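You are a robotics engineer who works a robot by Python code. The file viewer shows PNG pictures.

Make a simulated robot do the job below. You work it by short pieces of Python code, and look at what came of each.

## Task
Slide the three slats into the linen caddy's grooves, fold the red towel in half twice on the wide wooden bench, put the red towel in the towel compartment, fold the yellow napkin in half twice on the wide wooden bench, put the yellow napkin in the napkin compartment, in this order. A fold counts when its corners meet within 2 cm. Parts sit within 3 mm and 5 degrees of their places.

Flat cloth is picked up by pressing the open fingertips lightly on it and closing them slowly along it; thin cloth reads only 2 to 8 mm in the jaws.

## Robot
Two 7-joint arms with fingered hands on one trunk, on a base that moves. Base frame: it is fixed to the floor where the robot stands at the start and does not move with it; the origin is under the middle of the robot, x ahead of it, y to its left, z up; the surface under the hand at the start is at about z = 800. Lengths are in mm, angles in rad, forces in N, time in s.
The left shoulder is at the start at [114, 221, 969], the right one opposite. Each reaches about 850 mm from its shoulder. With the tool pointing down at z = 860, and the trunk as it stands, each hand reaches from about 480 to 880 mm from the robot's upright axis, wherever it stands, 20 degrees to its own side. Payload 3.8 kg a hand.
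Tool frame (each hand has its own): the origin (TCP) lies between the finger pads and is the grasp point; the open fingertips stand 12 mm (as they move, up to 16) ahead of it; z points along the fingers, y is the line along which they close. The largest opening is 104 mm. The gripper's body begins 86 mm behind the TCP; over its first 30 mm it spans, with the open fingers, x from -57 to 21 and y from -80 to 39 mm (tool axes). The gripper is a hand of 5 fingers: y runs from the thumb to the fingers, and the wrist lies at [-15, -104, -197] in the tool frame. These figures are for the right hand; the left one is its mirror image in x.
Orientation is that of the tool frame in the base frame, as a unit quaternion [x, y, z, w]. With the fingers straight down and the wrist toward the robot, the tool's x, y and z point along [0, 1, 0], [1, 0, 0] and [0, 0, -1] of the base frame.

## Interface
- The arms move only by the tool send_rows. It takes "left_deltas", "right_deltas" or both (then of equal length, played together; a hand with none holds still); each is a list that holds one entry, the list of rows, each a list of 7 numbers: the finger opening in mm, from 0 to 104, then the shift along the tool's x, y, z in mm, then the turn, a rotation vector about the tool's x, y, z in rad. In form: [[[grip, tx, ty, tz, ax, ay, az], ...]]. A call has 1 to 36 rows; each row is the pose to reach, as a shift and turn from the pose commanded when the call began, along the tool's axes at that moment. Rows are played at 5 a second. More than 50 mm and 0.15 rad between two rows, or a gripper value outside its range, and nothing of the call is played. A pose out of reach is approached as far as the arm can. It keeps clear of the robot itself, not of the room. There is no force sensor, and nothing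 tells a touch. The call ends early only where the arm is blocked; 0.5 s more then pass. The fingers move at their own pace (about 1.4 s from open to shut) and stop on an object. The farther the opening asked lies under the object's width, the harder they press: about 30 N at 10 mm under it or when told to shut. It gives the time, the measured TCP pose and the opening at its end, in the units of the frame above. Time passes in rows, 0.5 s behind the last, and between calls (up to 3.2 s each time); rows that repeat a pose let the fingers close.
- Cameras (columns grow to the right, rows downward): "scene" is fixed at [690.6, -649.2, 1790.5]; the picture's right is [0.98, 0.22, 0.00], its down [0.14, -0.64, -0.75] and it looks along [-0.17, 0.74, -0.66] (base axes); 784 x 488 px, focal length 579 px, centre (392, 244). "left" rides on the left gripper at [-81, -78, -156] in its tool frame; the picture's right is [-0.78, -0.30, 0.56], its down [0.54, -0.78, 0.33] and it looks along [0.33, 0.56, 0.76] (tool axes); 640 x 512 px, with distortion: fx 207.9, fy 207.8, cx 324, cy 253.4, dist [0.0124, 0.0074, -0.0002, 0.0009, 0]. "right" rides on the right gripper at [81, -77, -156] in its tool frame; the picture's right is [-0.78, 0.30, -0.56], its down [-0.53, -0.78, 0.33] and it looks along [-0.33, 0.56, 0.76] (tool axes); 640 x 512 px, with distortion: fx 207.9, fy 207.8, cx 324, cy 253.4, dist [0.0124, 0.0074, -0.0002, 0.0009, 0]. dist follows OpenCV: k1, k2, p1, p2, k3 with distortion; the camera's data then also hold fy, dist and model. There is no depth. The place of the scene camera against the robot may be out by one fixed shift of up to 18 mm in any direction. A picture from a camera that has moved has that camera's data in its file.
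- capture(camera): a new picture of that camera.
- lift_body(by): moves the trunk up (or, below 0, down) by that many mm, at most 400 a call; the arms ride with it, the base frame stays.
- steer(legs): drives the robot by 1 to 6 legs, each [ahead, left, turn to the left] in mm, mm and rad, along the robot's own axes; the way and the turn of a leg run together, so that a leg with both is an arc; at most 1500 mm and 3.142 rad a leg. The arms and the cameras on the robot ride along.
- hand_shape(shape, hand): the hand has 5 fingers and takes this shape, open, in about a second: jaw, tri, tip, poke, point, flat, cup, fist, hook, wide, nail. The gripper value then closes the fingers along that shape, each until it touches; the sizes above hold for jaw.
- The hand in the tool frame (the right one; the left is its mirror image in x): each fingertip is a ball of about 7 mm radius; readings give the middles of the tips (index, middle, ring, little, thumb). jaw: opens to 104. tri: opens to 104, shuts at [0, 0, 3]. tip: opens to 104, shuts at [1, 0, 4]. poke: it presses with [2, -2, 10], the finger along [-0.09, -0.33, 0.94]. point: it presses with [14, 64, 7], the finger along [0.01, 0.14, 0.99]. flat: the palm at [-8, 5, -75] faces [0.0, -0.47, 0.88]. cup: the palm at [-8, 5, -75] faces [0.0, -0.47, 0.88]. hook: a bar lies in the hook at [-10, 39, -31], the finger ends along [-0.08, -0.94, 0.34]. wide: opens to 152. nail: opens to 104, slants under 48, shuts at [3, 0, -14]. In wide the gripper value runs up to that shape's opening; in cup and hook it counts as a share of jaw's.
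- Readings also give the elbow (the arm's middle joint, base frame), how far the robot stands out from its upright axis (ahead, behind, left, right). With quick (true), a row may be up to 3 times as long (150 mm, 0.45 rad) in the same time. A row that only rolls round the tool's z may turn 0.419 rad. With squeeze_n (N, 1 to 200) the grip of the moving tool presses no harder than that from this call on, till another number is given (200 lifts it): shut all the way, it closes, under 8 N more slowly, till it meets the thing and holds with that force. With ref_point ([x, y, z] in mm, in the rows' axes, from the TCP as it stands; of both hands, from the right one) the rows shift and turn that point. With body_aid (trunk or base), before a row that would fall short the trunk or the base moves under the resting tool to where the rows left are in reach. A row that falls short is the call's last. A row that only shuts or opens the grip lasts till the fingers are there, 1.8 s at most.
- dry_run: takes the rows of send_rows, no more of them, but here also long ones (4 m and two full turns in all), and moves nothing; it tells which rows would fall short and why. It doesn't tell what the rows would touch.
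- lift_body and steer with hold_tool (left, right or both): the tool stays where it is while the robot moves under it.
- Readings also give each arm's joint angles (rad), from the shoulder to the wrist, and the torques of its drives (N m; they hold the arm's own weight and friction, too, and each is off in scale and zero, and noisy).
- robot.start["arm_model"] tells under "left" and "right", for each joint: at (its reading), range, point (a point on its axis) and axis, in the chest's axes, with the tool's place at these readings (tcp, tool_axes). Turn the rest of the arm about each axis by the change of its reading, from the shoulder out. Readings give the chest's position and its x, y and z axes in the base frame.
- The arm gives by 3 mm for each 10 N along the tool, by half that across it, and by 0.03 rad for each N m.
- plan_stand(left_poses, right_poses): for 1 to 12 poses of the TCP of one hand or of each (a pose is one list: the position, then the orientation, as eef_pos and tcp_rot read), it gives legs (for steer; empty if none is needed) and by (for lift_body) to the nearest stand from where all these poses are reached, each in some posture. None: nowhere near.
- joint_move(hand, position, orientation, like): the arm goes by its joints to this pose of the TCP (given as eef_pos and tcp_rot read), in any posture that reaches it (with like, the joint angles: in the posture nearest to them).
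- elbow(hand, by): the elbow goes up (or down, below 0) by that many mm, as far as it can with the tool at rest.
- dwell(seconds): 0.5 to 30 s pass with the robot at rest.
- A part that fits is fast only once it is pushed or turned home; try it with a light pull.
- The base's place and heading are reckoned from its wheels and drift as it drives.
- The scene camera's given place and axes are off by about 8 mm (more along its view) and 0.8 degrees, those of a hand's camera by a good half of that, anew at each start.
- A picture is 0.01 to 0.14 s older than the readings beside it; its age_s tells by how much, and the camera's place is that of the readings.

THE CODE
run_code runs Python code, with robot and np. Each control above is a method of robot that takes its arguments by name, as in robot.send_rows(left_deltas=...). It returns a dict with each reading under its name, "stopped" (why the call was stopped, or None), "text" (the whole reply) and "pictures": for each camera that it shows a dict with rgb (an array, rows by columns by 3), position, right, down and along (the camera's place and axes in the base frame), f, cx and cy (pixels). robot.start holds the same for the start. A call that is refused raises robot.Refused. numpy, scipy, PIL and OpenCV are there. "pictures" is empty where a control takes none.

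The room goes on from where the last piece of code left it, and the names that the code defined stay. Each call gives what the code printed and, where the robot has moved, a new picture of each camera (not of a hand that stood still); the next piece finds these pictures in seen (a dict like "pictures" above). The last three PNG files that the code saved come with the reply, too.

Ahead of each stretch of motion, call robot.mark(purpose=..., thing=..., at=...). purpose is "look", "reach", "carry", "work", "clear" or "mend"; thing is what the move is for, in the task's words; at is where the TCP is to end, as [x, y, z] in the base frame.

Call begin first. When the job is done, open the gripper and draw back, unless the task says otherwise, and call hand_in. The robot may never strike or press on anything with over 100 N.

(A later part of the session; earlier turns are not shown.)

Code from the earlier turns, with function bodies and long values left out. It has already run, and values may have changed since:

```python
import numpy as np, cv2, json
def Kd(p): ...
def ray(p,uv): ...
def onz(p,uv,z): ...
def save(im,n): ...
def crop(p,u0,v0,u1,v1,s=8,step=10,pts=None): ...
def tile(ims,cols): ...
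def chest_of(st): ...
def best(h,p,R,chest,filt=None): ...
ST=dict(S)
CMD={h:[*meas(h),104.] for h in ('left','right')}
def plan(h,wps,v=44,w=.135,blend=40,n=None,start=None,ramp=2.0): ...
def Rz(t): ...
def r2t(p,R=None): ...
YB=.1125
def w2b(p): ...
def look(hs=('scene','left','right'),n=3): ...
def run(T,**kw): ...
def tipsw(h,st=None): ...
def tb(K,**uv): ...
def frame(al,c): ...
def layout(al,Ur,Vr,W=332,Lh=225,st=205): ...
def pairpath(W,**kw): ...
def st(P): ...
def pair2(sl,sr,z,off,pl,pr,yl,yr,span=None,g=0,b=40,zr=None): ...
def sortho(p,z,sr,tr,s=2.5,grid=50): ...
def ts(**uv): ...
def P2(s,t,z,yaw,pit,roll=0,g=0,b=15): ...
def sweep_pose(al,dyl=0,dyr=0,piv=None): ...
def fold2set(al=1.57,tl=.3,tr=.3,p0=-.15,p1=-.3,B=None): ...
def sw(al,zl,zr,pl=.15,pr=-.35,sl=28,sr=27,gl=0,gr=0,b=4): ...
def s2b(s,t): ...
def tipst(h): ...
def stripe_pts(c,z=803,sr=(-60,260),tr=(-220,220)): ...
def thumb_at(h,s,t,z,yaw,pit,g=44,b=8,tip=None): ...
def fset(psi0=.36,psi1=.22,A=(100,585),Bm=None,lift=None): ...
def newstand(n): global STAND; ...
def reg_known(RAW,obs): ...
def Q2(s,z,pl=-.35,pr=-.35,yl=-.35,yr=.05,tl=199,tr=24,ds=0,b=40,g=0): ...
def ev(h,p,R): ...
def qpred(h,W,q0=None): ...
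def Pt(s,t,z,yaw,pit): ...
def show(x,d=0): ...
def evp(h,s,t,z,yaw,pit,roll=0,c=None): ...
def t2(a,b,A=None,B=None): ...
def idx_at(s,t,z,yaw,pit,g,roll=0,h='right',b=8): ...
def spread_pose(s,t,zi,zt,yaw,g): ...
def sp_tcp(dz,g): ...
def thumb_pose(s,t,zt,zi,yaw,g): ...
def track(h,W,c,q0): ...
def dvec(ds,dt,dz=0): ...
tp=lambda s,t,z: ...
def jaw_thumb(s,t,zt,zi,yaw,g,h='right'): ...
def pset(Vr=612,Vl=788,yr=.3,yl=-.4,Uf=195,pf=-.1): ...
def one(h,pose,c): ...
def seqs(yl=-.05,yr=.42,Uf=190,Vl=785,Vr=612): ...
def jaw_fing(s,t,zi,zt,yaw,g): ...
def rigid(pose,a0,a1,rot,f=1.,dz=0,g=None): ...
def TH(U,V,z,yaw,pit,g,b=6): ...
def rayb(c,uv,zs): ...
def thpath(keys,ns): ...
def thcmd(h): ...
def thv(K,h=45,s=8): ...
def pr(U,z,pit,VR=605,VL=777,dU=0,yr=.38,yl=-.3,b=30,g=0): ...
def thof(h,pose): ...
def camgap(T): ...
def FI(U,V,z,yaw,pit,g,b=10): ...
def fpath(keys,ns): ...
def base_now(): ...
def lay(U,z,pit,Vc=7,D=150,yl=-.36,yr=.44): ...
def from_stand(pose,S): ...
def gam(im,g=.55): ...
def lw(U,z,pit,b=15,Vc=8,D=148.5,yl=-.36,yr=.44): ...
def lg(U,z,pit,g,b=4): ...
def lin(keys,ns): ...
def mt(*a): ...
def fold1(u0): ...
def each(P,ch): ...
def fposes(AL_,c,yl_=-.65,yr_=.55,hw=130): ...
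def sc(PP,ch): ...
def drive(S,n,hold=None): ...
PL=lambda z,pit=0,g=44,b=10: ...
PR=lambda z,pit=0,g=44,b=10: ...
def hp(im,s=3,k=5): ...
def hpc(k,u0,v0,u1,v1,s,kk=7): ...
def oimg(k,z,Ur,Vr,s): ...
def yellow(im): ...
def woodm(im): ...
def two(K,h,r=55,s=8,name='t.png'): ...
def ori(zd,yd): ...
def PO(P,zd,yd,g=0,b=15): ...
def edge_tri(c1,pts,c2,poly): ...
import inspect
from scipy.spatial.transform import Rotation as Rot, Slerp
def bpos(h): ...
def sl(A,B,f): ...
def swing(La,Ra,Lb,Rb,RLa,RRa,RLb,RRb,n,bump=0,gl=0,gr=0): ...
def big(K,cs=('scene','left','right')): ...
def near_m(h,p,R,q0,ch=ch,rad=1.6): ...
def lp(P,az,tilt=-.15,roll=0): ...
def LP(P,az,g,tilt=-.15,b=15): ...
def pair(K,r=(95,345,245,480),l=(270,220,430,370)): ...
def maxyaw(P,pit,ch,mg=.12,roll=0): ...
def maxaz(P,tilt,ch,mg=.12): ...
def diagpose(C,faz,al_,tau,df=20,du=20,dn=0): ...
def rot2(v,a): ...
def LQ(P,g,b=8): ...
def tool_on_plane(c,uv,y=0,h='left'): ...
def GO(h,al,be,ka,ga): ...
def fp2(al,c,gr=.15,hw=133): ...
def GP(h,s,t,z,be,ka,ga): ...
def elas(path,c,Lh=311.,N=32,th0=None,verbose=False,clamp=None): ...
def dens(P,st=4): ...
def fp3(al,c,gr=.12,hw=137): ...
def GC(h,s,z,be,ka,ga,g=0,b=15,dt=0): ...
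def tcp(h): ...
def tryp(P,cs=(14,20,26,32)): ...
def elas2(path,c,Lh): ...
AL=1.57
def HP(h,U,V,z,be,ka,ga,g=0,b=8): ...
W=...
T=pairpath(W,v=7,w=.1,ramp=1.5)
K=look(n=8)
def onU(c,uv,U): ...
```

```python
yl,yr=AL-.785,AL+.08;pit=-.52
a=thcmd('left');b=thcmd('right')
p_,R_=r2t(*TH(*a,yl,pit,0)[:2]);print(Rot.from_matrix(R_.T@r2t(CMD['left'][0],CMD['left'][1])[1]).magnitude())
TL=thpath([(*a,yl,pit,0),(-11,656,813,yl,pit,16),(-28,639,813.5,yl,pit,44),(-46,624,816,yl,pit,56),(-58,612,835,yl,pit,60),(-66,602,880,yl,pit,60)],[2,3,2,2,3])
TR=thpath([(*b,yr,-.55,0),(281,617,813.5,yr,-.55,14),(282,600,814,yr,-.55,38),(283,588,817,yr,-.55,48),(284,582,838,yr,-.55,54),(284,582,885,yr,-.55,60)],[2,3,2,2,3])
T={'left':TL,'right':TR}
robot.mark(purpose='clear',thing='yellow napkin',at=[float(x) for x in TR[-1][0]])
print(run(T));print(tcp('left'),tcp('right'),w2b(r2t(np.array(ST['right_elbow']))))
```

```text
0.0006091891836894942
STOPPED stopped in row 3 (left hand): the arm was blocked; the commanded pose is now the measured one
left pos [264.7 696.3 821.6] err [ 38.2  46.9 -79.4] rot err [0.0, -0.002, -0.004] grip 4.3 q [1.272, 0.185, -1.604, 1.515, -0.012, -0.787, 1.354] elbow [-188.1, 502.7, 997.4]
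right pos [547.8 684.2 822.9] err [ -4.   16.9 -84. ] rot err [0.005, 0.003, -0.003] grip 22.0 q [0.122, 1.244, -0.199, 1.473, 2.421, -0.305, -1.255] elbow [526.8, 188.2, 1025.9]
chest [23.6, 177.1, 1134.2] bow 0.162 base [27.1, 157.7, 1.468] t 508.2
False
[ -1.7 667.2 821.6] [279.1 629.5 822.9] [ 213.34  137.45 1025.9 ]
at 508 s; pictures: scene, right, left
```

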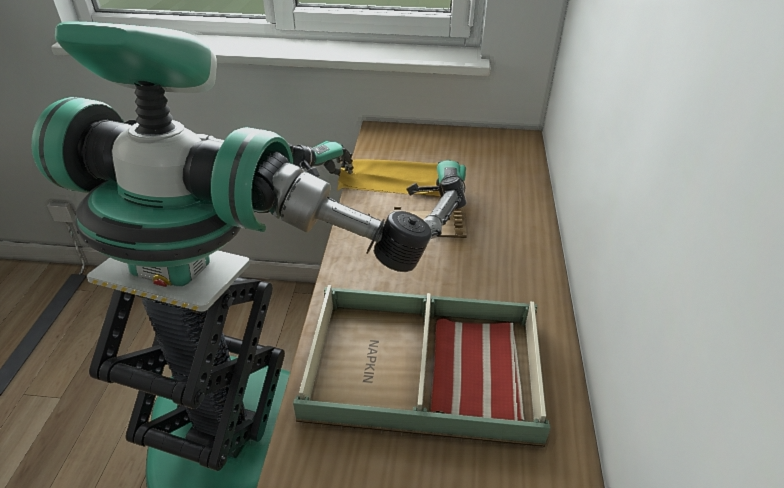

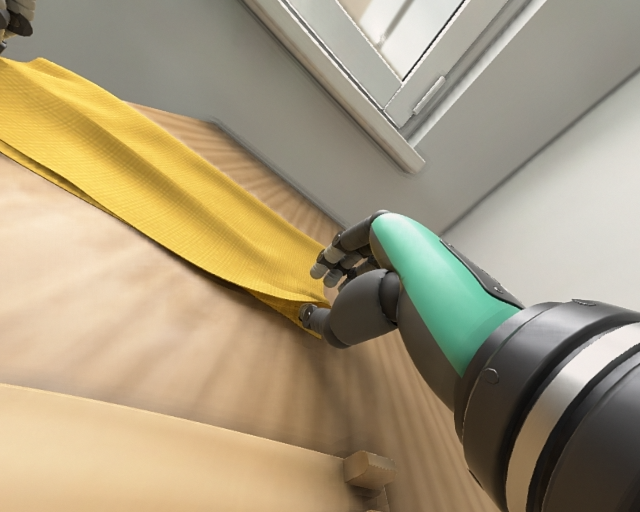

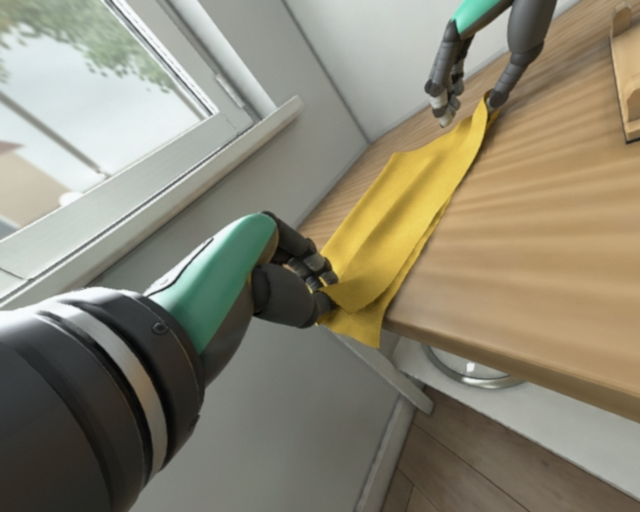

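```python
K=look(n=8);KF1=K
save(gam(crop(K['left'],260,60,540,420,s=3,step=20),.7),'t.png')
save(gam(crop(K['right'],0,100,400,440,s=3,step=20),.7),'v.png')
save(gam(crop(K['scene'],330,140,470,205,s=11,step=10),.7),'u.png')
```

```text
at 508 s; pictures: t.png, v.png, u.png
```

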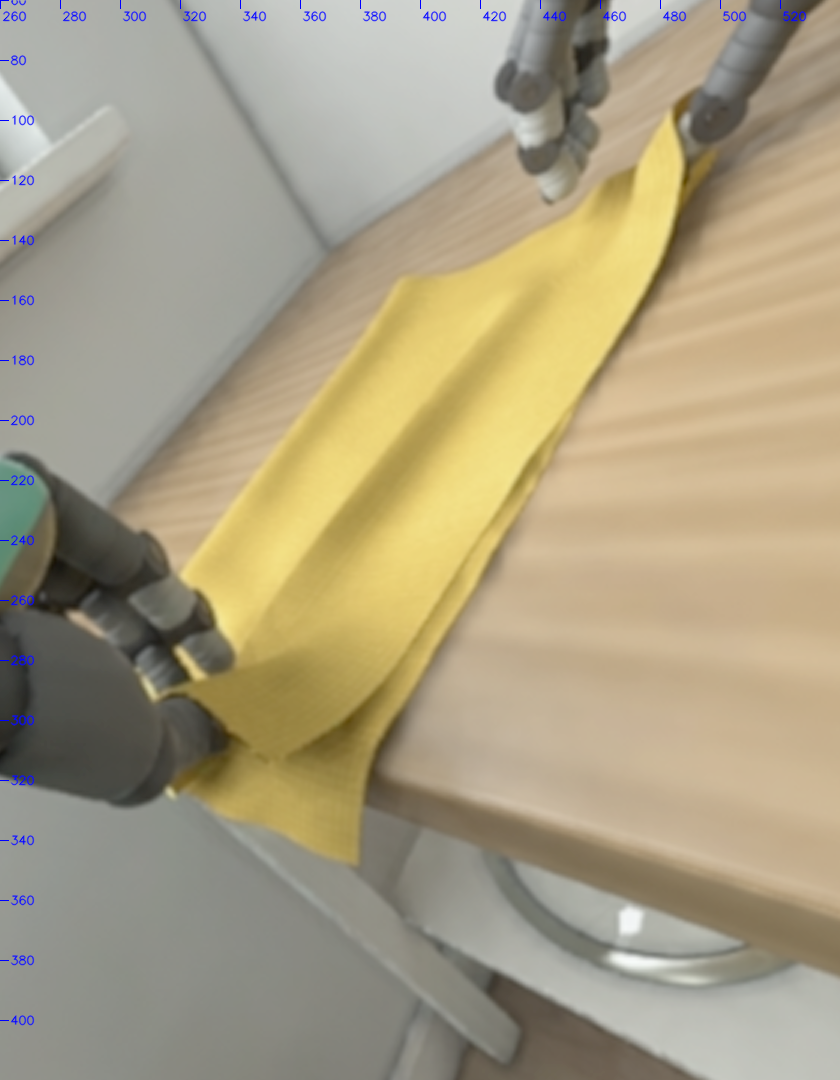

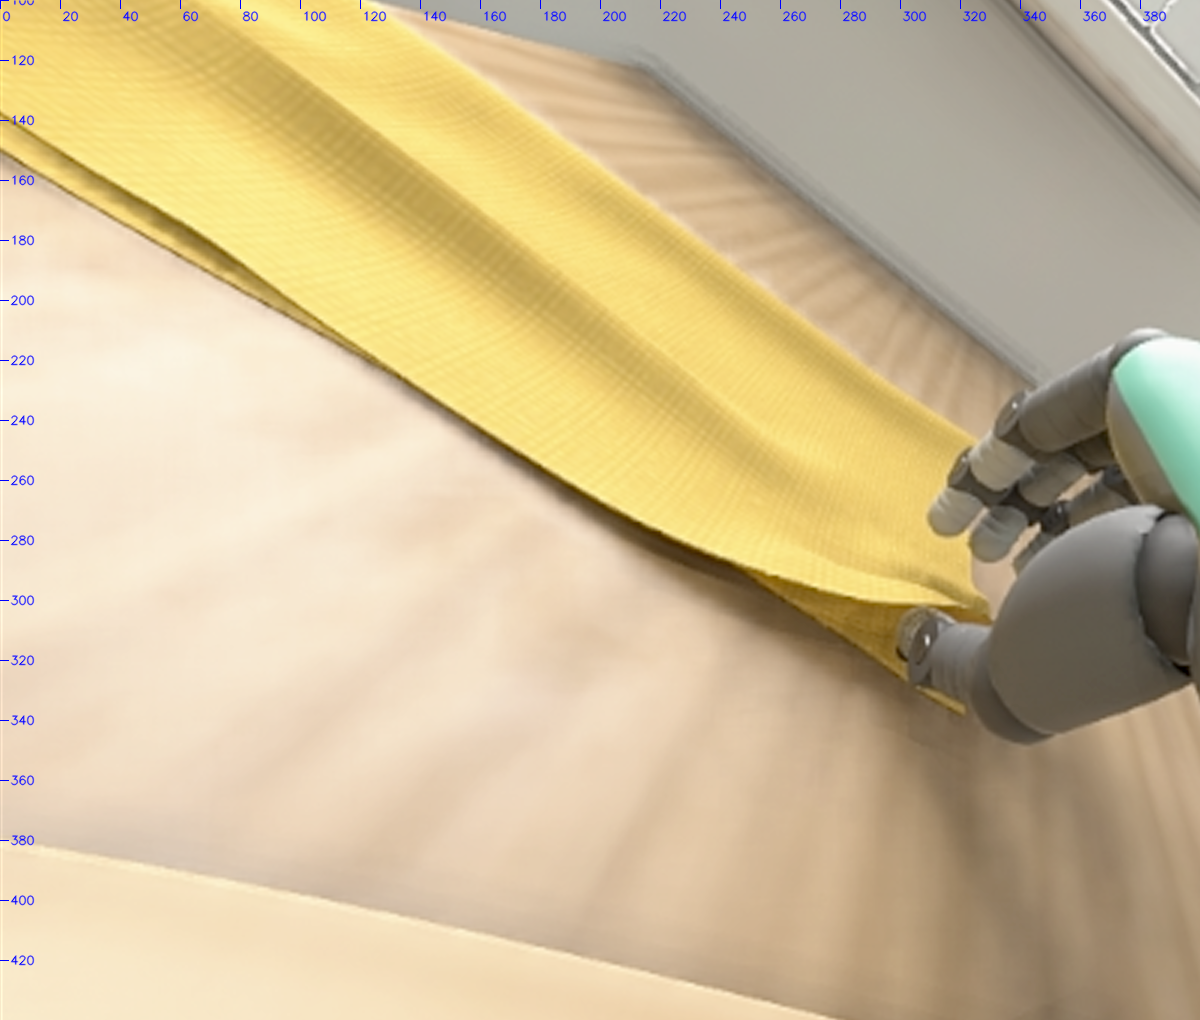

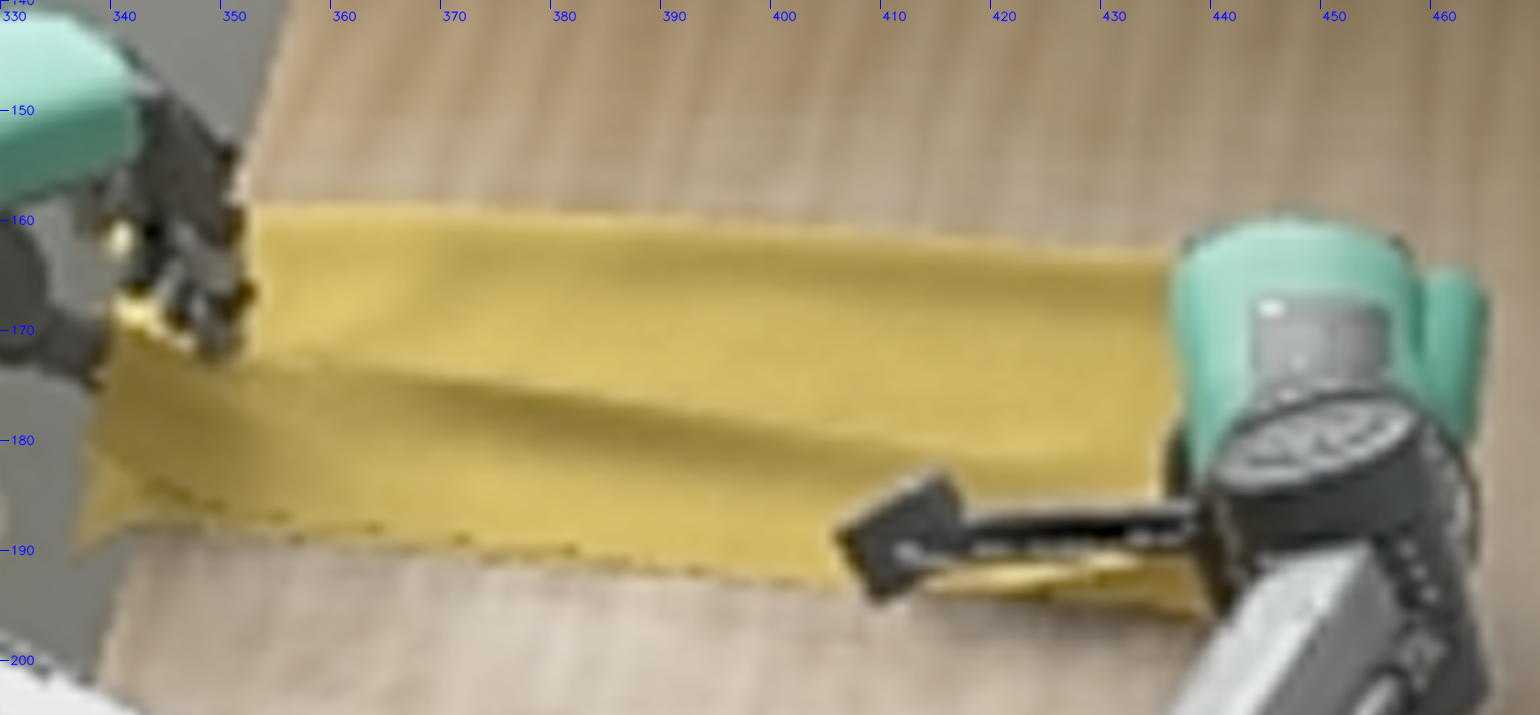

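```python
print(ST['text'][:900])
for h in ('left','right'): print(h,[w2b(t).round(1).tolist() for t in tipsw(h)],ST[h+'_fingertips'],ST[h+'_joint torques'],CMD[h][2])
save(tile([gam(crop(K['left'],270,240,390,360,s=8,step=10),.6),gam(crop(K['right'],0,0,120,120,s=8,step=10),.6)],2),'t.png')
```

```text
time: 508.2
left_eef_pos: [264.7, 696.3, 821.6]
left_tcp_rot: [0.331, 0.908, 0.242, 0.089]
left_grip_width: 4.3
left_shape: jaw
left_fingertips: [[-4.8, 6.7, 3.0], [10.7, 6.4, 3.2], [27.2, 7.3, -0.4], [42.9, 8.6, -12.2], [0.3, -9.1, 2.8]]
left_joint angles: [1.272, 0.185, -1.604, 1.515, -0.012, -0.787, 1.354]
left_joint torques: [15.56, -2.72, 7.3, 3.18, -0.7, 0.29, -0.1]
left_elbow: [-188.1, 502.7, 997.4]
right_eef_pos: [547.8, 684.2, 822.9]
right_tcp_rot: [-0.08, 0.958, 0.273, -0.024]
right_grip_width: 22.0
right_shape: jaw
right_fingertips: [[4.3, 19.3, 4.4], [-11.1, 19.3, 4.1], [-27.7, 16.6, 0.4], [-42.8, 19.3, -11.8], [-1.1, -20.2, 2.9]]
right_joint angles: [0.122, 1.244, -0.199, 1.473, 2.421, -0.305, -1.255]
right_joint torques: [6.72, 13.26, 6.93, 2.65, 0.28, 0.16, 0.18]
right_elbow: [526.8, 188.2, 1025.9]
left joints allow a turn about the tool's z of: [2.094, -1.396]
right joint
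left [[6.9, 668.9, 822.3], [-4.2, 679.8, 822.0], [-16.5, 690.8, 825.5], [-30.9, 698.6, 836.4], [-6.5, 662.8, 814.6]] [[-4.8, 6.7, 3.0], [10.7, 6.4, 3.2], [27.2, 7.3, -0.4], [42.9, 8.6, -12.2], [0.3, -9.1, 2.8]] [15.56, -2.72, 7.3, 3.18, -0.7, 0.29, -0.1] 60.0
right [[273.4, 647.9, 829.3], [288.8, 648.9, 829.6], [305.7, 645.9, 831.2], [321.1, 642.9, 843.0], [281.4, 614.0, 809.8]] [[4.3, 19.3, 4.4], [-11.1, 19.3, 4.1], [-27.7, 16.6, 0.4], [-42.8, 19.3, -11.8], [-1.1, -20.2, 2.9]] [6.72, 13.26, 6.93, 2.65, 0.28, 0.16, 0.18] 60.0
at 508 s; pictures: t.png
```

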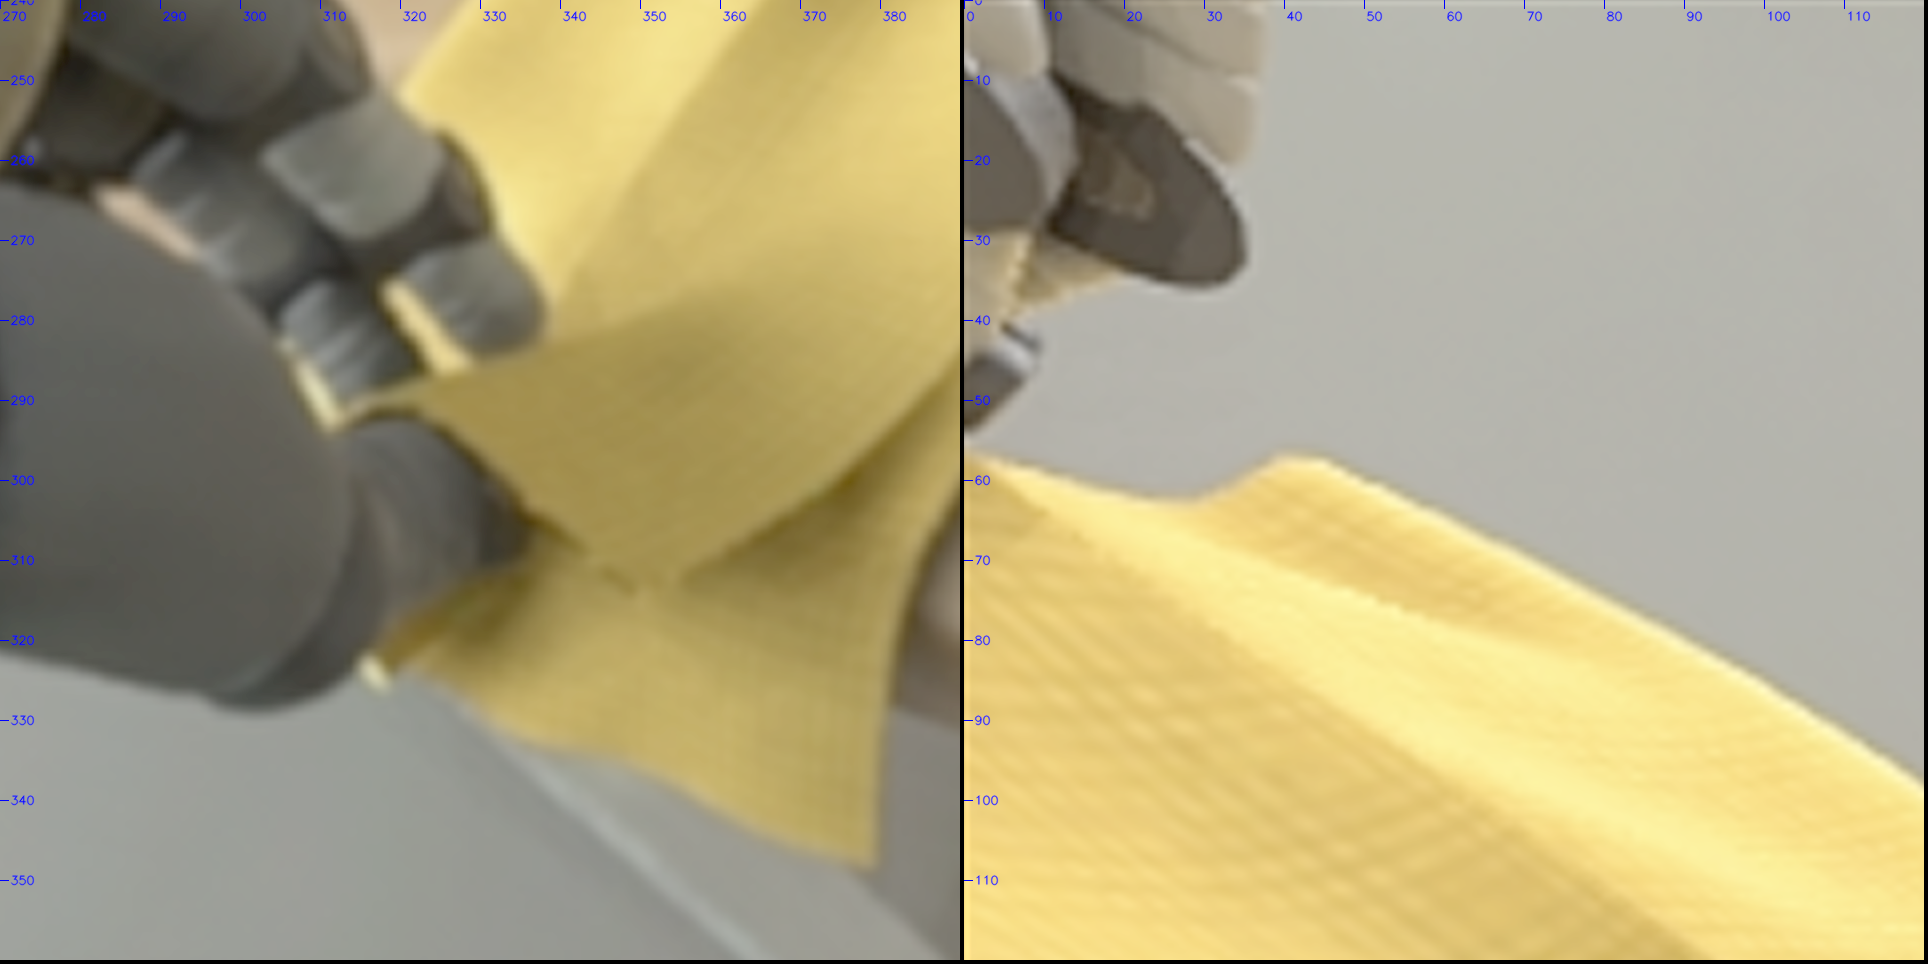

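```python
CMD['left'][2]=6;CMD['right'][2]=22
a=thcmd('left');b=thcmd('right');print(a,b)
TL=thpath([(*a,yl,pit,6),(-11,661,817,yl,pit,8),(-26,654,816,yl,pit,22),(-44,646,815,yl,pit,34),(-62,638,822,yl,pit,44),(-75,625,850,yl,pit,54),(-80,615,885,yl,pit,60)],[2,2,2,2,2,3])
TR=thpath([(*b,yr,-.55,22),(281,609,813,yr,-.55,26),(282,596,813.5,yr,-.55,36),(283,585,816,yr,-.55,44),(284,579,828,yr,-.55,50),(284,578,855,yr,-.55,56),(284,580,890,yr,-.55,60)],[2,2,2,2,2,3])
T={'left':TL,'right':TR}
robot.mark(purpose='clear',thing='yellow napkin',at=[float(x) for x in TR[-1][0]])
print(run(T));print(tcp('left'),tcp('right'),w2b(r2t(np.array(ST['right_elbow']))))
```

```text
[ -7.1 661.8 814. ] [280.2 615.4 810.8]
left pos [211.8 659.1 907.1] err [ 0.4 -2.   1.1] rot err [0.0, -0.002, -0.004] grip 59.2 q [1.384, 0.408, -1.546, 1.923, 0.155, -0.977, 1.276] elbow [-250.4, 510.3, 1033.4]
right pos [550.6 667.5 912.7] err [-1.4  2.2  0.8] rot err [-0.001, 0.004, -0.0] grip 60.2 q [-0.522, 1.408, 0.504, 1.66, 2.286, -0.323, -0.929] elbow [538.7, 165.4, 1085.8]
chest [23.8, 177.0, 1134.4] bow 0.162 base [27.1, 157.7, 1.468] t 511.7
True
[-57.8 634.9 907.1] [280.4 612.6 912.7] [ 223.13  113.67 1085.8 ]
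at 512 s; pictures: scene, right, left
```

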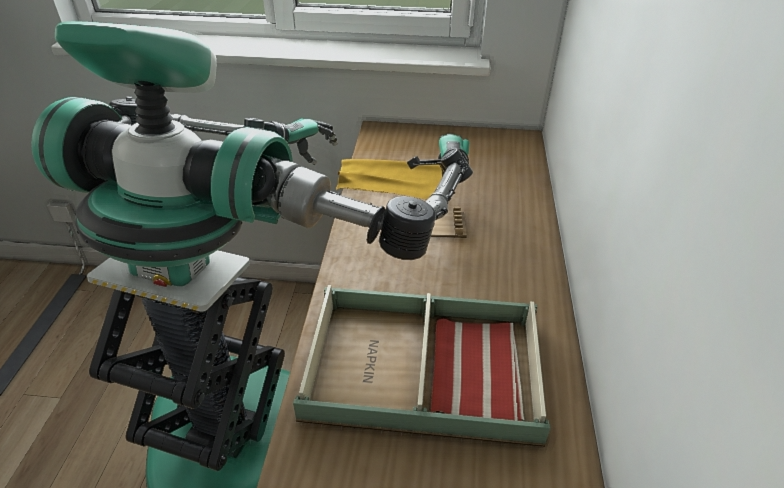

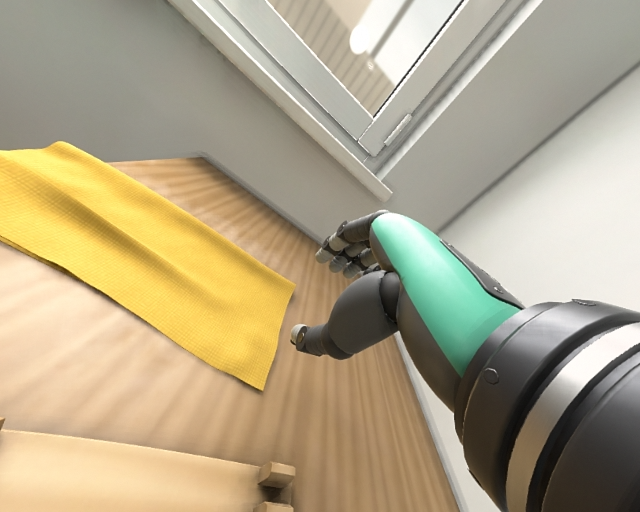

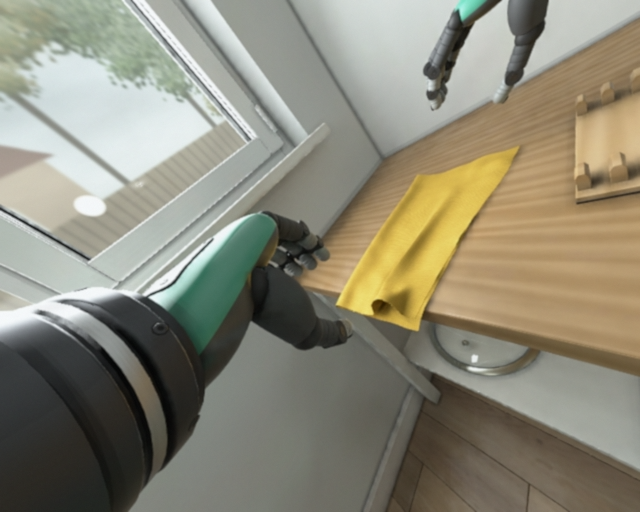

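```python
K=look(n=8);KF1=K
save(gam(crop(K['left'],260,100,540,420,s=3,step=20),.7),'t.png')
save(gam(crop(K['right'],0,100,400,440,s=3,step=20),.7),'v.png')
save(gam(crop(K['scene'],330,140,470,205,s=11,step=10),.7),'u.png')
```

```text
at 512 s; pictures: t.png, v.png, u.png
```

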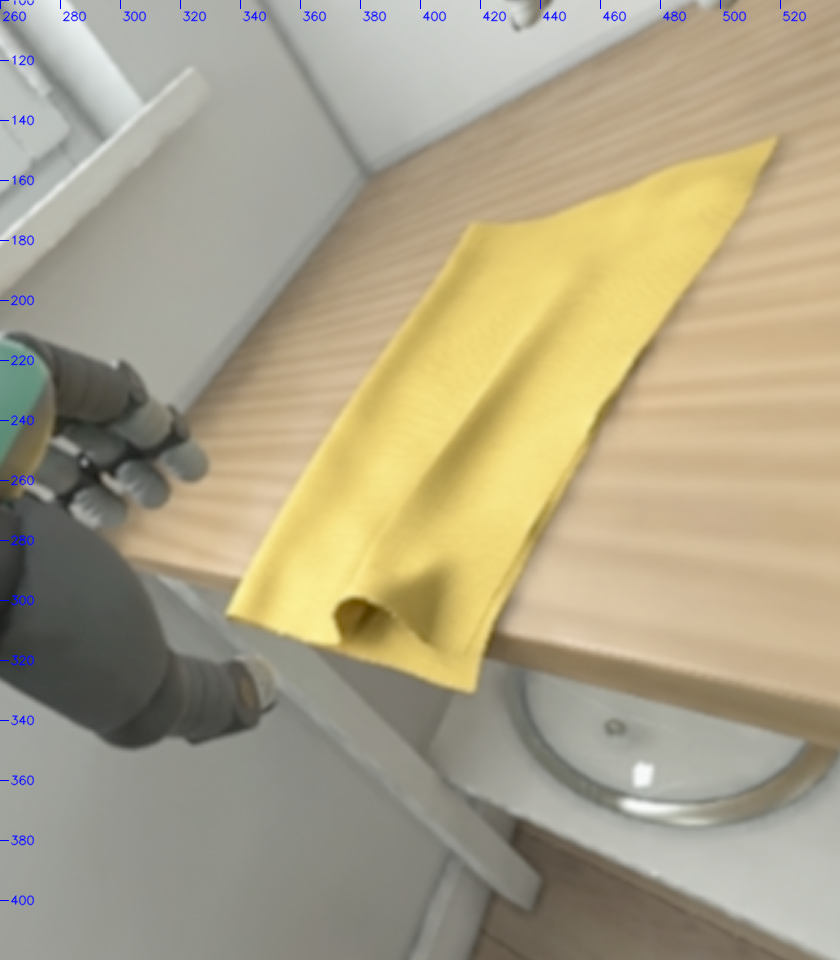

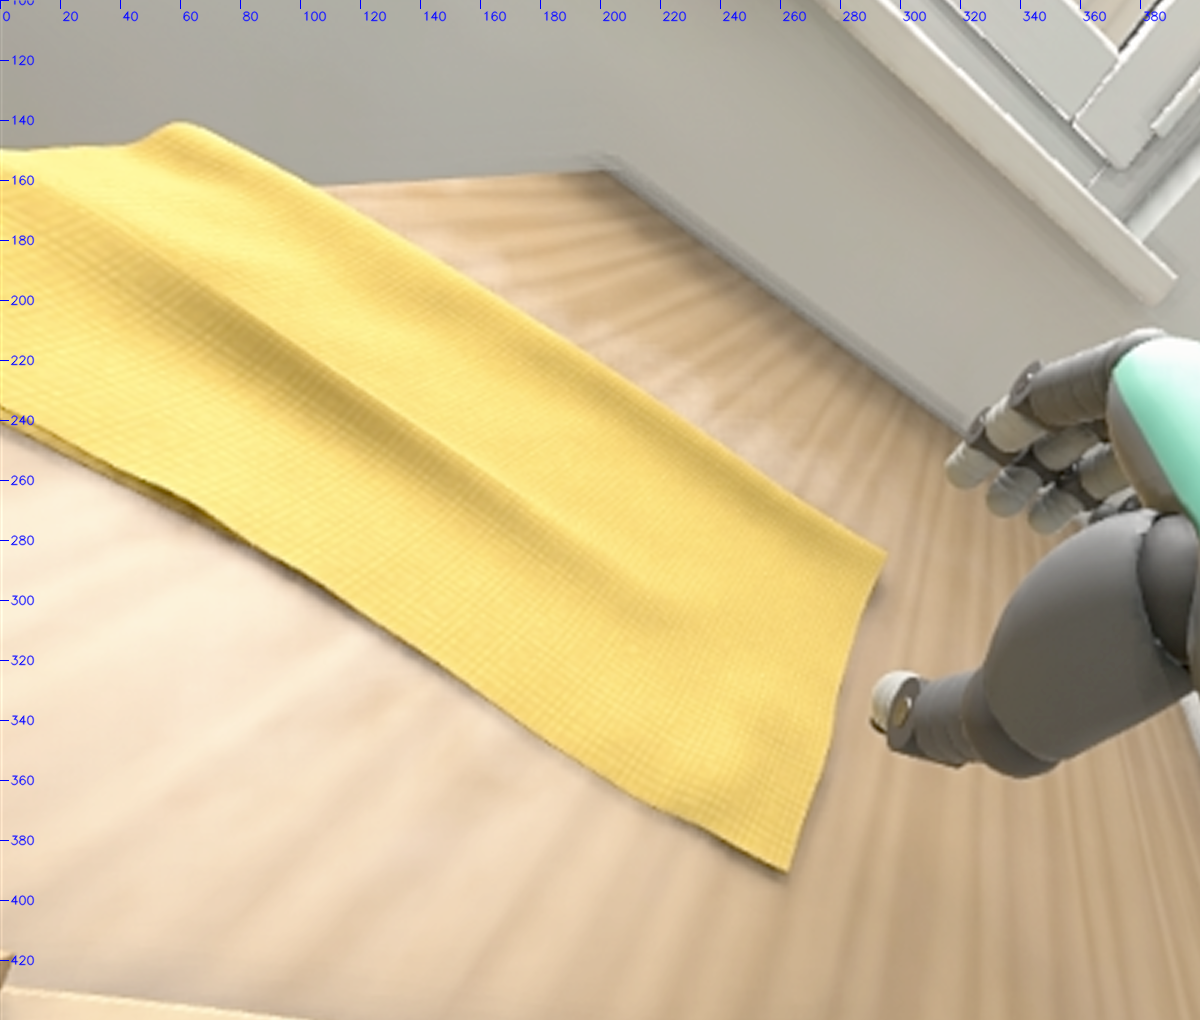

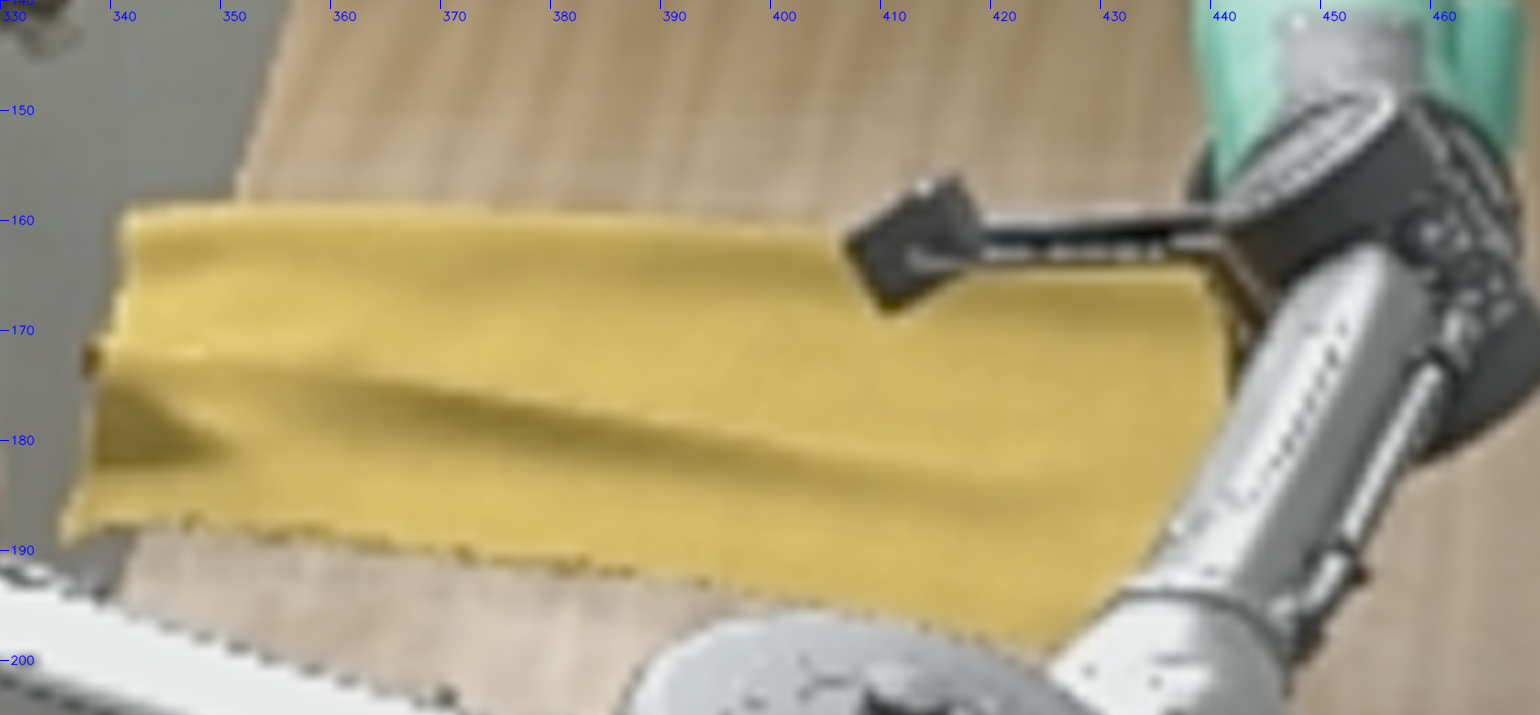

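```python
K=look(n=12);KF1=K
print('far top corner',tb(K,left=(519,145.5),right=(262.5,390.5)))
print('top edge R',[rayb('right',uv,[803])[0] for uv in [(215,368),(150,322),(80,279),(40,256),(0,236)]],'hem',rayb('right',(0,241),[801.5]))
print('far side',[rayb('right',uv,[803])[0] for uv in [(270,365),(277,340),(283,312)]],rayb('right',(295,284),[812]))
print('near',[rayb('left',uv,[801])[0] for uv in [(418,331),(400,324),(375,316),(355,311),(336,305)]])
print('arch',[onU('left',uv,-24).tolist() for uv in [(374,313),(372,305),(378,299.5),(386,301),(395,308),(404,315)]])
save(tile([gam(crop(K['left'],325,265,445,345,s=9,step=10),.9),hpc(K['left'],355,275,445,345,10)],1),'t.png')
save(sortho(K['left'],803,(560,800),(-330,60)) if False else gam(crop(K['right'],180,270,310,400,s=7,step=10),1.2),'u.png')
```

```text
far top corner (array([298. , 582.8, 804.5]), [[0.6, 0.0], [0.4, -0.9]])
top edge R [[248.0, 584.0, 803.0], [181.0, 596.0, 803.0], [121.0, 604.0, 803.0], [91.0, 608.0, 803.0], [66.0, 610.0, 803.0]] hem [[69.0, 607.0, 802.0]]
far side [[299.0, 609.0, 803.0], [299.0, 642.0, 803.0], [297.0, 689.0, 803.0]] [[301.0, 751.0, 812.0]]
near [[-31.0, 608.0, 801.0], [-29.0, 632.0, 801.0], [-29.0, 671.0, 801.0], [-31.0, 709.0, 801.0], [-31.0, 757.0, 801.0]]
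arch [[-24.0, 678.6, 797.3], [-24.0, 665.0, 820.5], [-24.0, 641.9, 838.7], [-24.0, 629.9, 839.2], [-24.0, 625.1, 827.6], [-24.0, 620.3, 816.0]]
at 512 s; pictures: t.png, u.png
```

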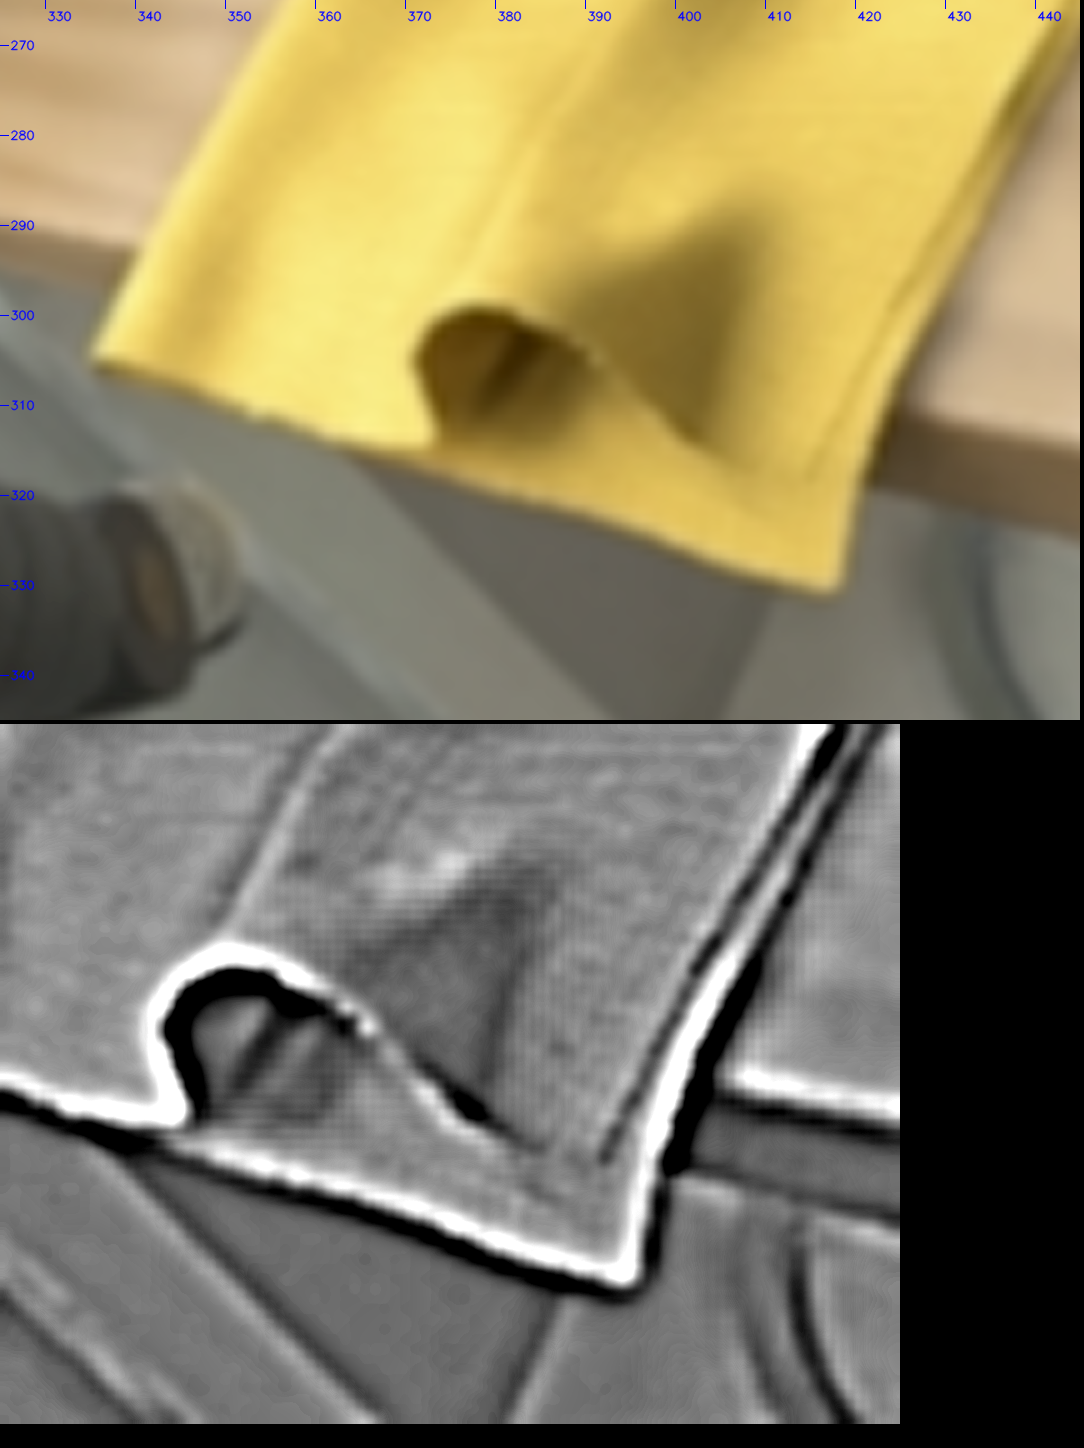

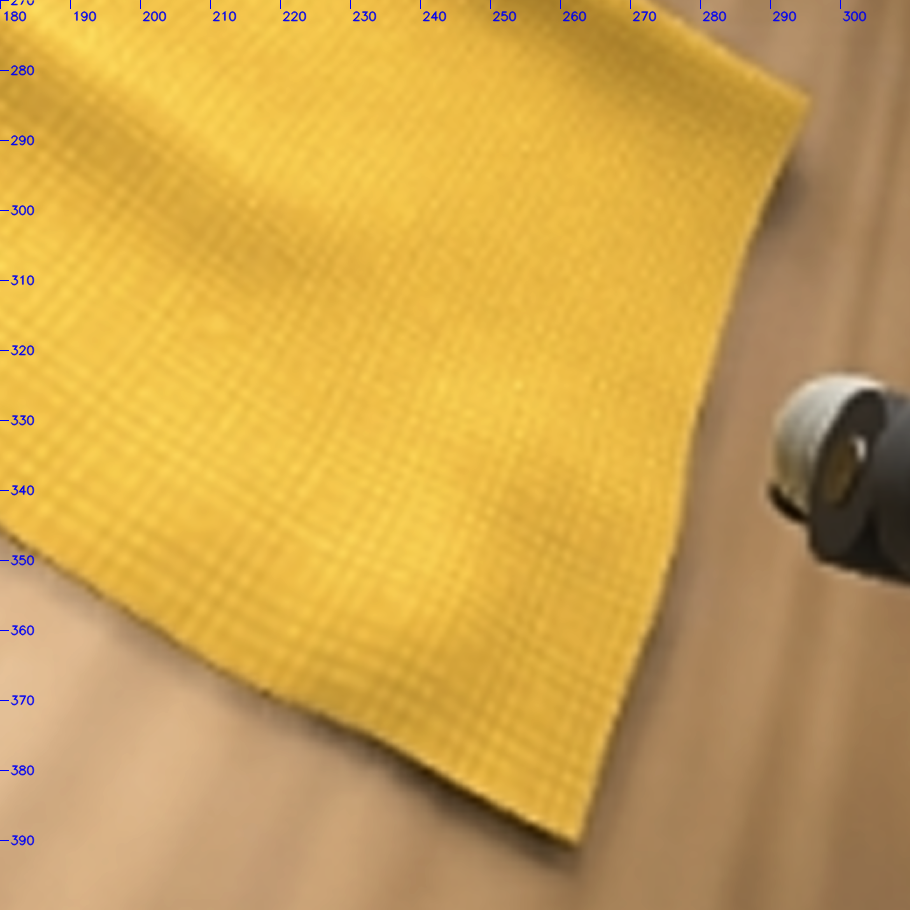

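```python
print(tb(K,left=(336,305),right=(58,141.5),scene=(341.5,159)))
print('far corner of crest',tb(K,left=(418,174.5),right=(295,284)))
print('near profile R',[onU('right',uv,-30).tolist() for uv in [(66,142),(59,141),(52,143),(43,148),(25,149),(0,150)]])
print('far profile L',[onU('left',uv,299).tolist() for uv in [(416,176),(419,174.5),(428,174.5),(440,173),(455,168),(470,162),(485,156),(500,152)]])
print('arch top',tb(K,left=(380,299.5),scene=(338.3,172)))
# silhouette tangents along the crest
def sil(c,pts,U):
    o=w2b(K[c]['position']);best=None
    out=[]
    for z in (808,814):
        P=np.array([w2b(onz(K[c],p,z)) for p in pts]);i=np.argsort(P[:,0]);out.append(round(float(np.interp(U,P[i,0],P[i,1])),1))
    return out
cl=[(336,303),(352,270),(372,237),(395,205),(416,176)];cr=[(68,142),(105,162),(150,190),(200,222),(250,256),(294,283)];cs=[(342,159),(355,158.6),(380,159.3),(405,161)]
for U in (30,100,180,270): print(U,sil('left',cl,U),sil('right',cr,U),sil('scene',cs,U))
print(w2b(K['left']['position']),w2b(K['right']['position']))
```

```text
(array([-32.7, 746.3, 807.1]), [[1.1, -0.1], [3.3, -1.0], [-0.6, 0.5]])
far corner of crest (array([297.4, 739.8, 819.7]), [[0.1, 0.1], [0.1, -0.2]])
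near profile R [[-30.0, 748.0, 807.7], [-30.0, 741.1, 808.5], [-30.0, 735.0, 805.5], [-30.0, 728.0, 798.7], [-30.0, 713.9, 796.8], [-30.0, 697.0, 794.8]]
far profile L [[299.0, 746.6, 817.6], [299.0, 739.1, 818.4], [299.0, 722.4, 811.2], [299.0, 700.1, 805.3], [299.0, 672.5, 804.8], [299.0, 647.3, 806.0], [299.0, 625.0, 807.2], [299.0, 605.9, 804.8]]
arch top (array([-20.5, 644.9, 831.7]), [[0.6, 0.7], [0.1, -0.3]])
30 [763.0, 754.9] [756.5, 747.3] [755.9, 746.6]
100 [769.0, 760.3] [757.5, 748.4] [759.1, 749.9]
180 [767.9, 758.4] [755.5, 746.6] [758.4, 749.3]
270 [763.4, 753.8] [756.4, 747.5] [758.4, 749.3]
[-109.13  472.19 1003.88] [ 214.86  463.51 1003.04]
at 512 s; pictures: none, as the robot has not moved
```

```python
Tl=plan('left',[TH(10,690,868,.85,-.4,40,b=25),TH(45,727,827,.9,-.3,30)],v=18,w=.1,n=12)
Tr=plan('right',[TH(270,680,872,1.55,-.42,40,b=25),TH(262,724,829,1.5,-.35,30)],v=18,w=.1,n=12)
T={'left':Tl,'right':Tr};print(camgap(T))
ex={'left':[TH(45,760,814,.9,-.3,30)[:3]],'right':[TH(262,758,814,1.5,-.35,30)[:3]]}
for h in T:
    for q in qpred(h,T[h][3::4]+ex[h]): print(h,q)
robot.mark(purpose='mend',thing='yellow napkin',at=[float(x) for x in Tr[-1][0]])
print(run(T));print([w2b(tipsw(h)[4]).round(1) for h in T],w2b(r2t(np.array(ST['right_elbow']))))
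```

```text
129.38952695484218
Traceback (most recent call last):
  File "code375", line 6, in <module>
    for q in qpred(h,T[h][3::4]+ex[h]): print(h,q)
             ~~~~~^^^^^^^^^^^^^^^^^^^^
  File "code141", line 4, in qpred
    q,el=nearest(h,p,R,q);out.append((q.round(2),w2b(r2t(el)).round()))
         ~~~~~~~^^^^^^^^^
  File "code28", line 37, in nearest
    Q,el=ikall(h,p,R,ch or chest_of(ST));i=np.linalg.norm(Q-like,axis=1).argmin();return Q[i],el[i]
                                           ~~~~~~~~~~~~~~~~~~~~~~~~~~~~~~~~~~~~^^
ValueError: attempt to get argmin of an empty sequence
at 512 s; pictures: none, as the robot has not moved
```

```python
ch=chest_of(ST)
def marg(h,pose):
    m,q,el=best(h,pose[0],pose[1],ch,lambda Q,el:(Q[:,5]<0));return round(float(m),2)
for h,U in (('left',45),('right',262),('right',240)):
    for pit_ in (-.3,-.45,-.55):
        print(h,U,pit_,[marg(h,TH(U,760,814,y,pit_,24)) for y in (.5,.7,.9,1.1,1.3,1.5)])
```

```text
left 45 -0.3 [-1.0, -1.0, -1.0, -1.0, -1.0, -1.0]
left 45 -0.45 [0.11, 0.2, 0.15, 0.05, -1.0, -1.0]
left 45 -0.55 [0.23, 0.25, 0.21, 0.1, -1.0, -1.0]
right 262 -0.3 [0.6, 0.69, 0.73, 0.72, 0.66, 0.55]
right 262 -0.45 [0.68, 0.79, 0.83, 0.83, 0.77, 0.65]
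right 262 -0.55 [0.71, 0.82, 0.88, 0.87, 0.81, 0.69]
right 240 -0.3 [0.66, 0.75, 0.8, 0.79, 0.75, 0.65]
right 240 -0.45 [0.73, 0.84, 0.89, 0.89, 0.84, 0.74]
right 240 -0.55 [0.76, 0.87, 0.93, 0.93, 0.88, 0.78]
at 512 s; pictures: none, as the robot has not moved
```

```python
OL=(.75,-.55,24);OR=(1.35,-.38,30)
Tl=plan('left',[TH(-5,685,868,.78,-.54,36,b=25),TH(28,728,827,*OL)],v=18,w=.1,n=12)
Tr=plan('right',[TH(272,680,872,1.48,-.45,40,b=25),TH(265,724,829,*OR)],v=18,w=.1,n=12)
T={'left':Tl,'right':Tr};print(camgap(T))
ex={'left':[TH(28,760,814,*OL)[:3]],'right':[TH(265,758,814,*OR)[:3]]}
for h in T:
    for q in qpred(h,T[h][3::4]+ex[h]): print(h,q)
robot.mark(purpose='mend',thing='yellow napkin',at=[float(x) for x in Tr[-1][0]])
print(run(T));print([w2b(tipsw(h)[4]).round(1) for h in T],w2b(r2t(np.array(ST['right_elbow']))))
```

```text
185.71683863120762
left (array([ 1.38,  0.28, -1.54,  1.7 ,  0.16, -0.88,  1.25]), array([-498.,  530., 1030.]))
left (array([ 1.37,  0.12, -1.55,  1.38,  0.15, -0.7 ,  1.24]), array([-451.,  524., 1026.]))
left (array([ 1.33,  0.  , -1.54,  1.1 ,  0.11, -0.53,  1.21]), array([-417.,  511., 1014.]))
left (array([ 1.35, -0.07, -1.57,  0.89,  0.15, -0.39,  1.21]), array([-397.,  506., 1020.]))
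right (array([-0.73,  1.71,  0.51,  1.58,  2.81, -0.11, -1.19]), array([ 229.,  169., 1142.]))
right (array([-0.96,  2.  ,  0.59,  1.43,  2.84,  0.05, -0.95]), array([ 216.,  248., 1165.]))
right (array([-1.02,  2.27,  0.43,  1.29,  2.65,  0.15, -0.44]), array([ 185.,  314., 1177.]))
right (array([-1.15,  2.43,  0.4 ,  1.08,  2.17,  0.15,  0.19]), array([ 159.,  355., 1161.]))
left pos [298.3 769.8 839.6] err [-0.5 -1.   0.1] rot err [0.0, -0.001, 0.001] grip 24.7 q [1.34, 0.01, -1.566, 1.114, 0.11, -0.529, 1.248] elbow [-136.8, 504.8, 1018.0]
right pos [527.6 797.8 839. ] err [-0.1  1.2 -0.9] rot err [-0.001, -0.003, -0.003] grip 30.2 q [-1.038, 2.264, 0.449, 1.285, 2.71, 0.148, -0.511] elbow [485.1, 360.5, 1178.3]
chest [25.3, 176.5, 1136.1] bow 0.161 base [27.1, 157.7, 1.468] t 514.8
True
[array([ 27.1, 727.5, 827.3]), array([264.7, 725.2, 827.1])] [ 187.4   312.82 1178.3 ]
at 515 s; pictures: scene, right, left
```

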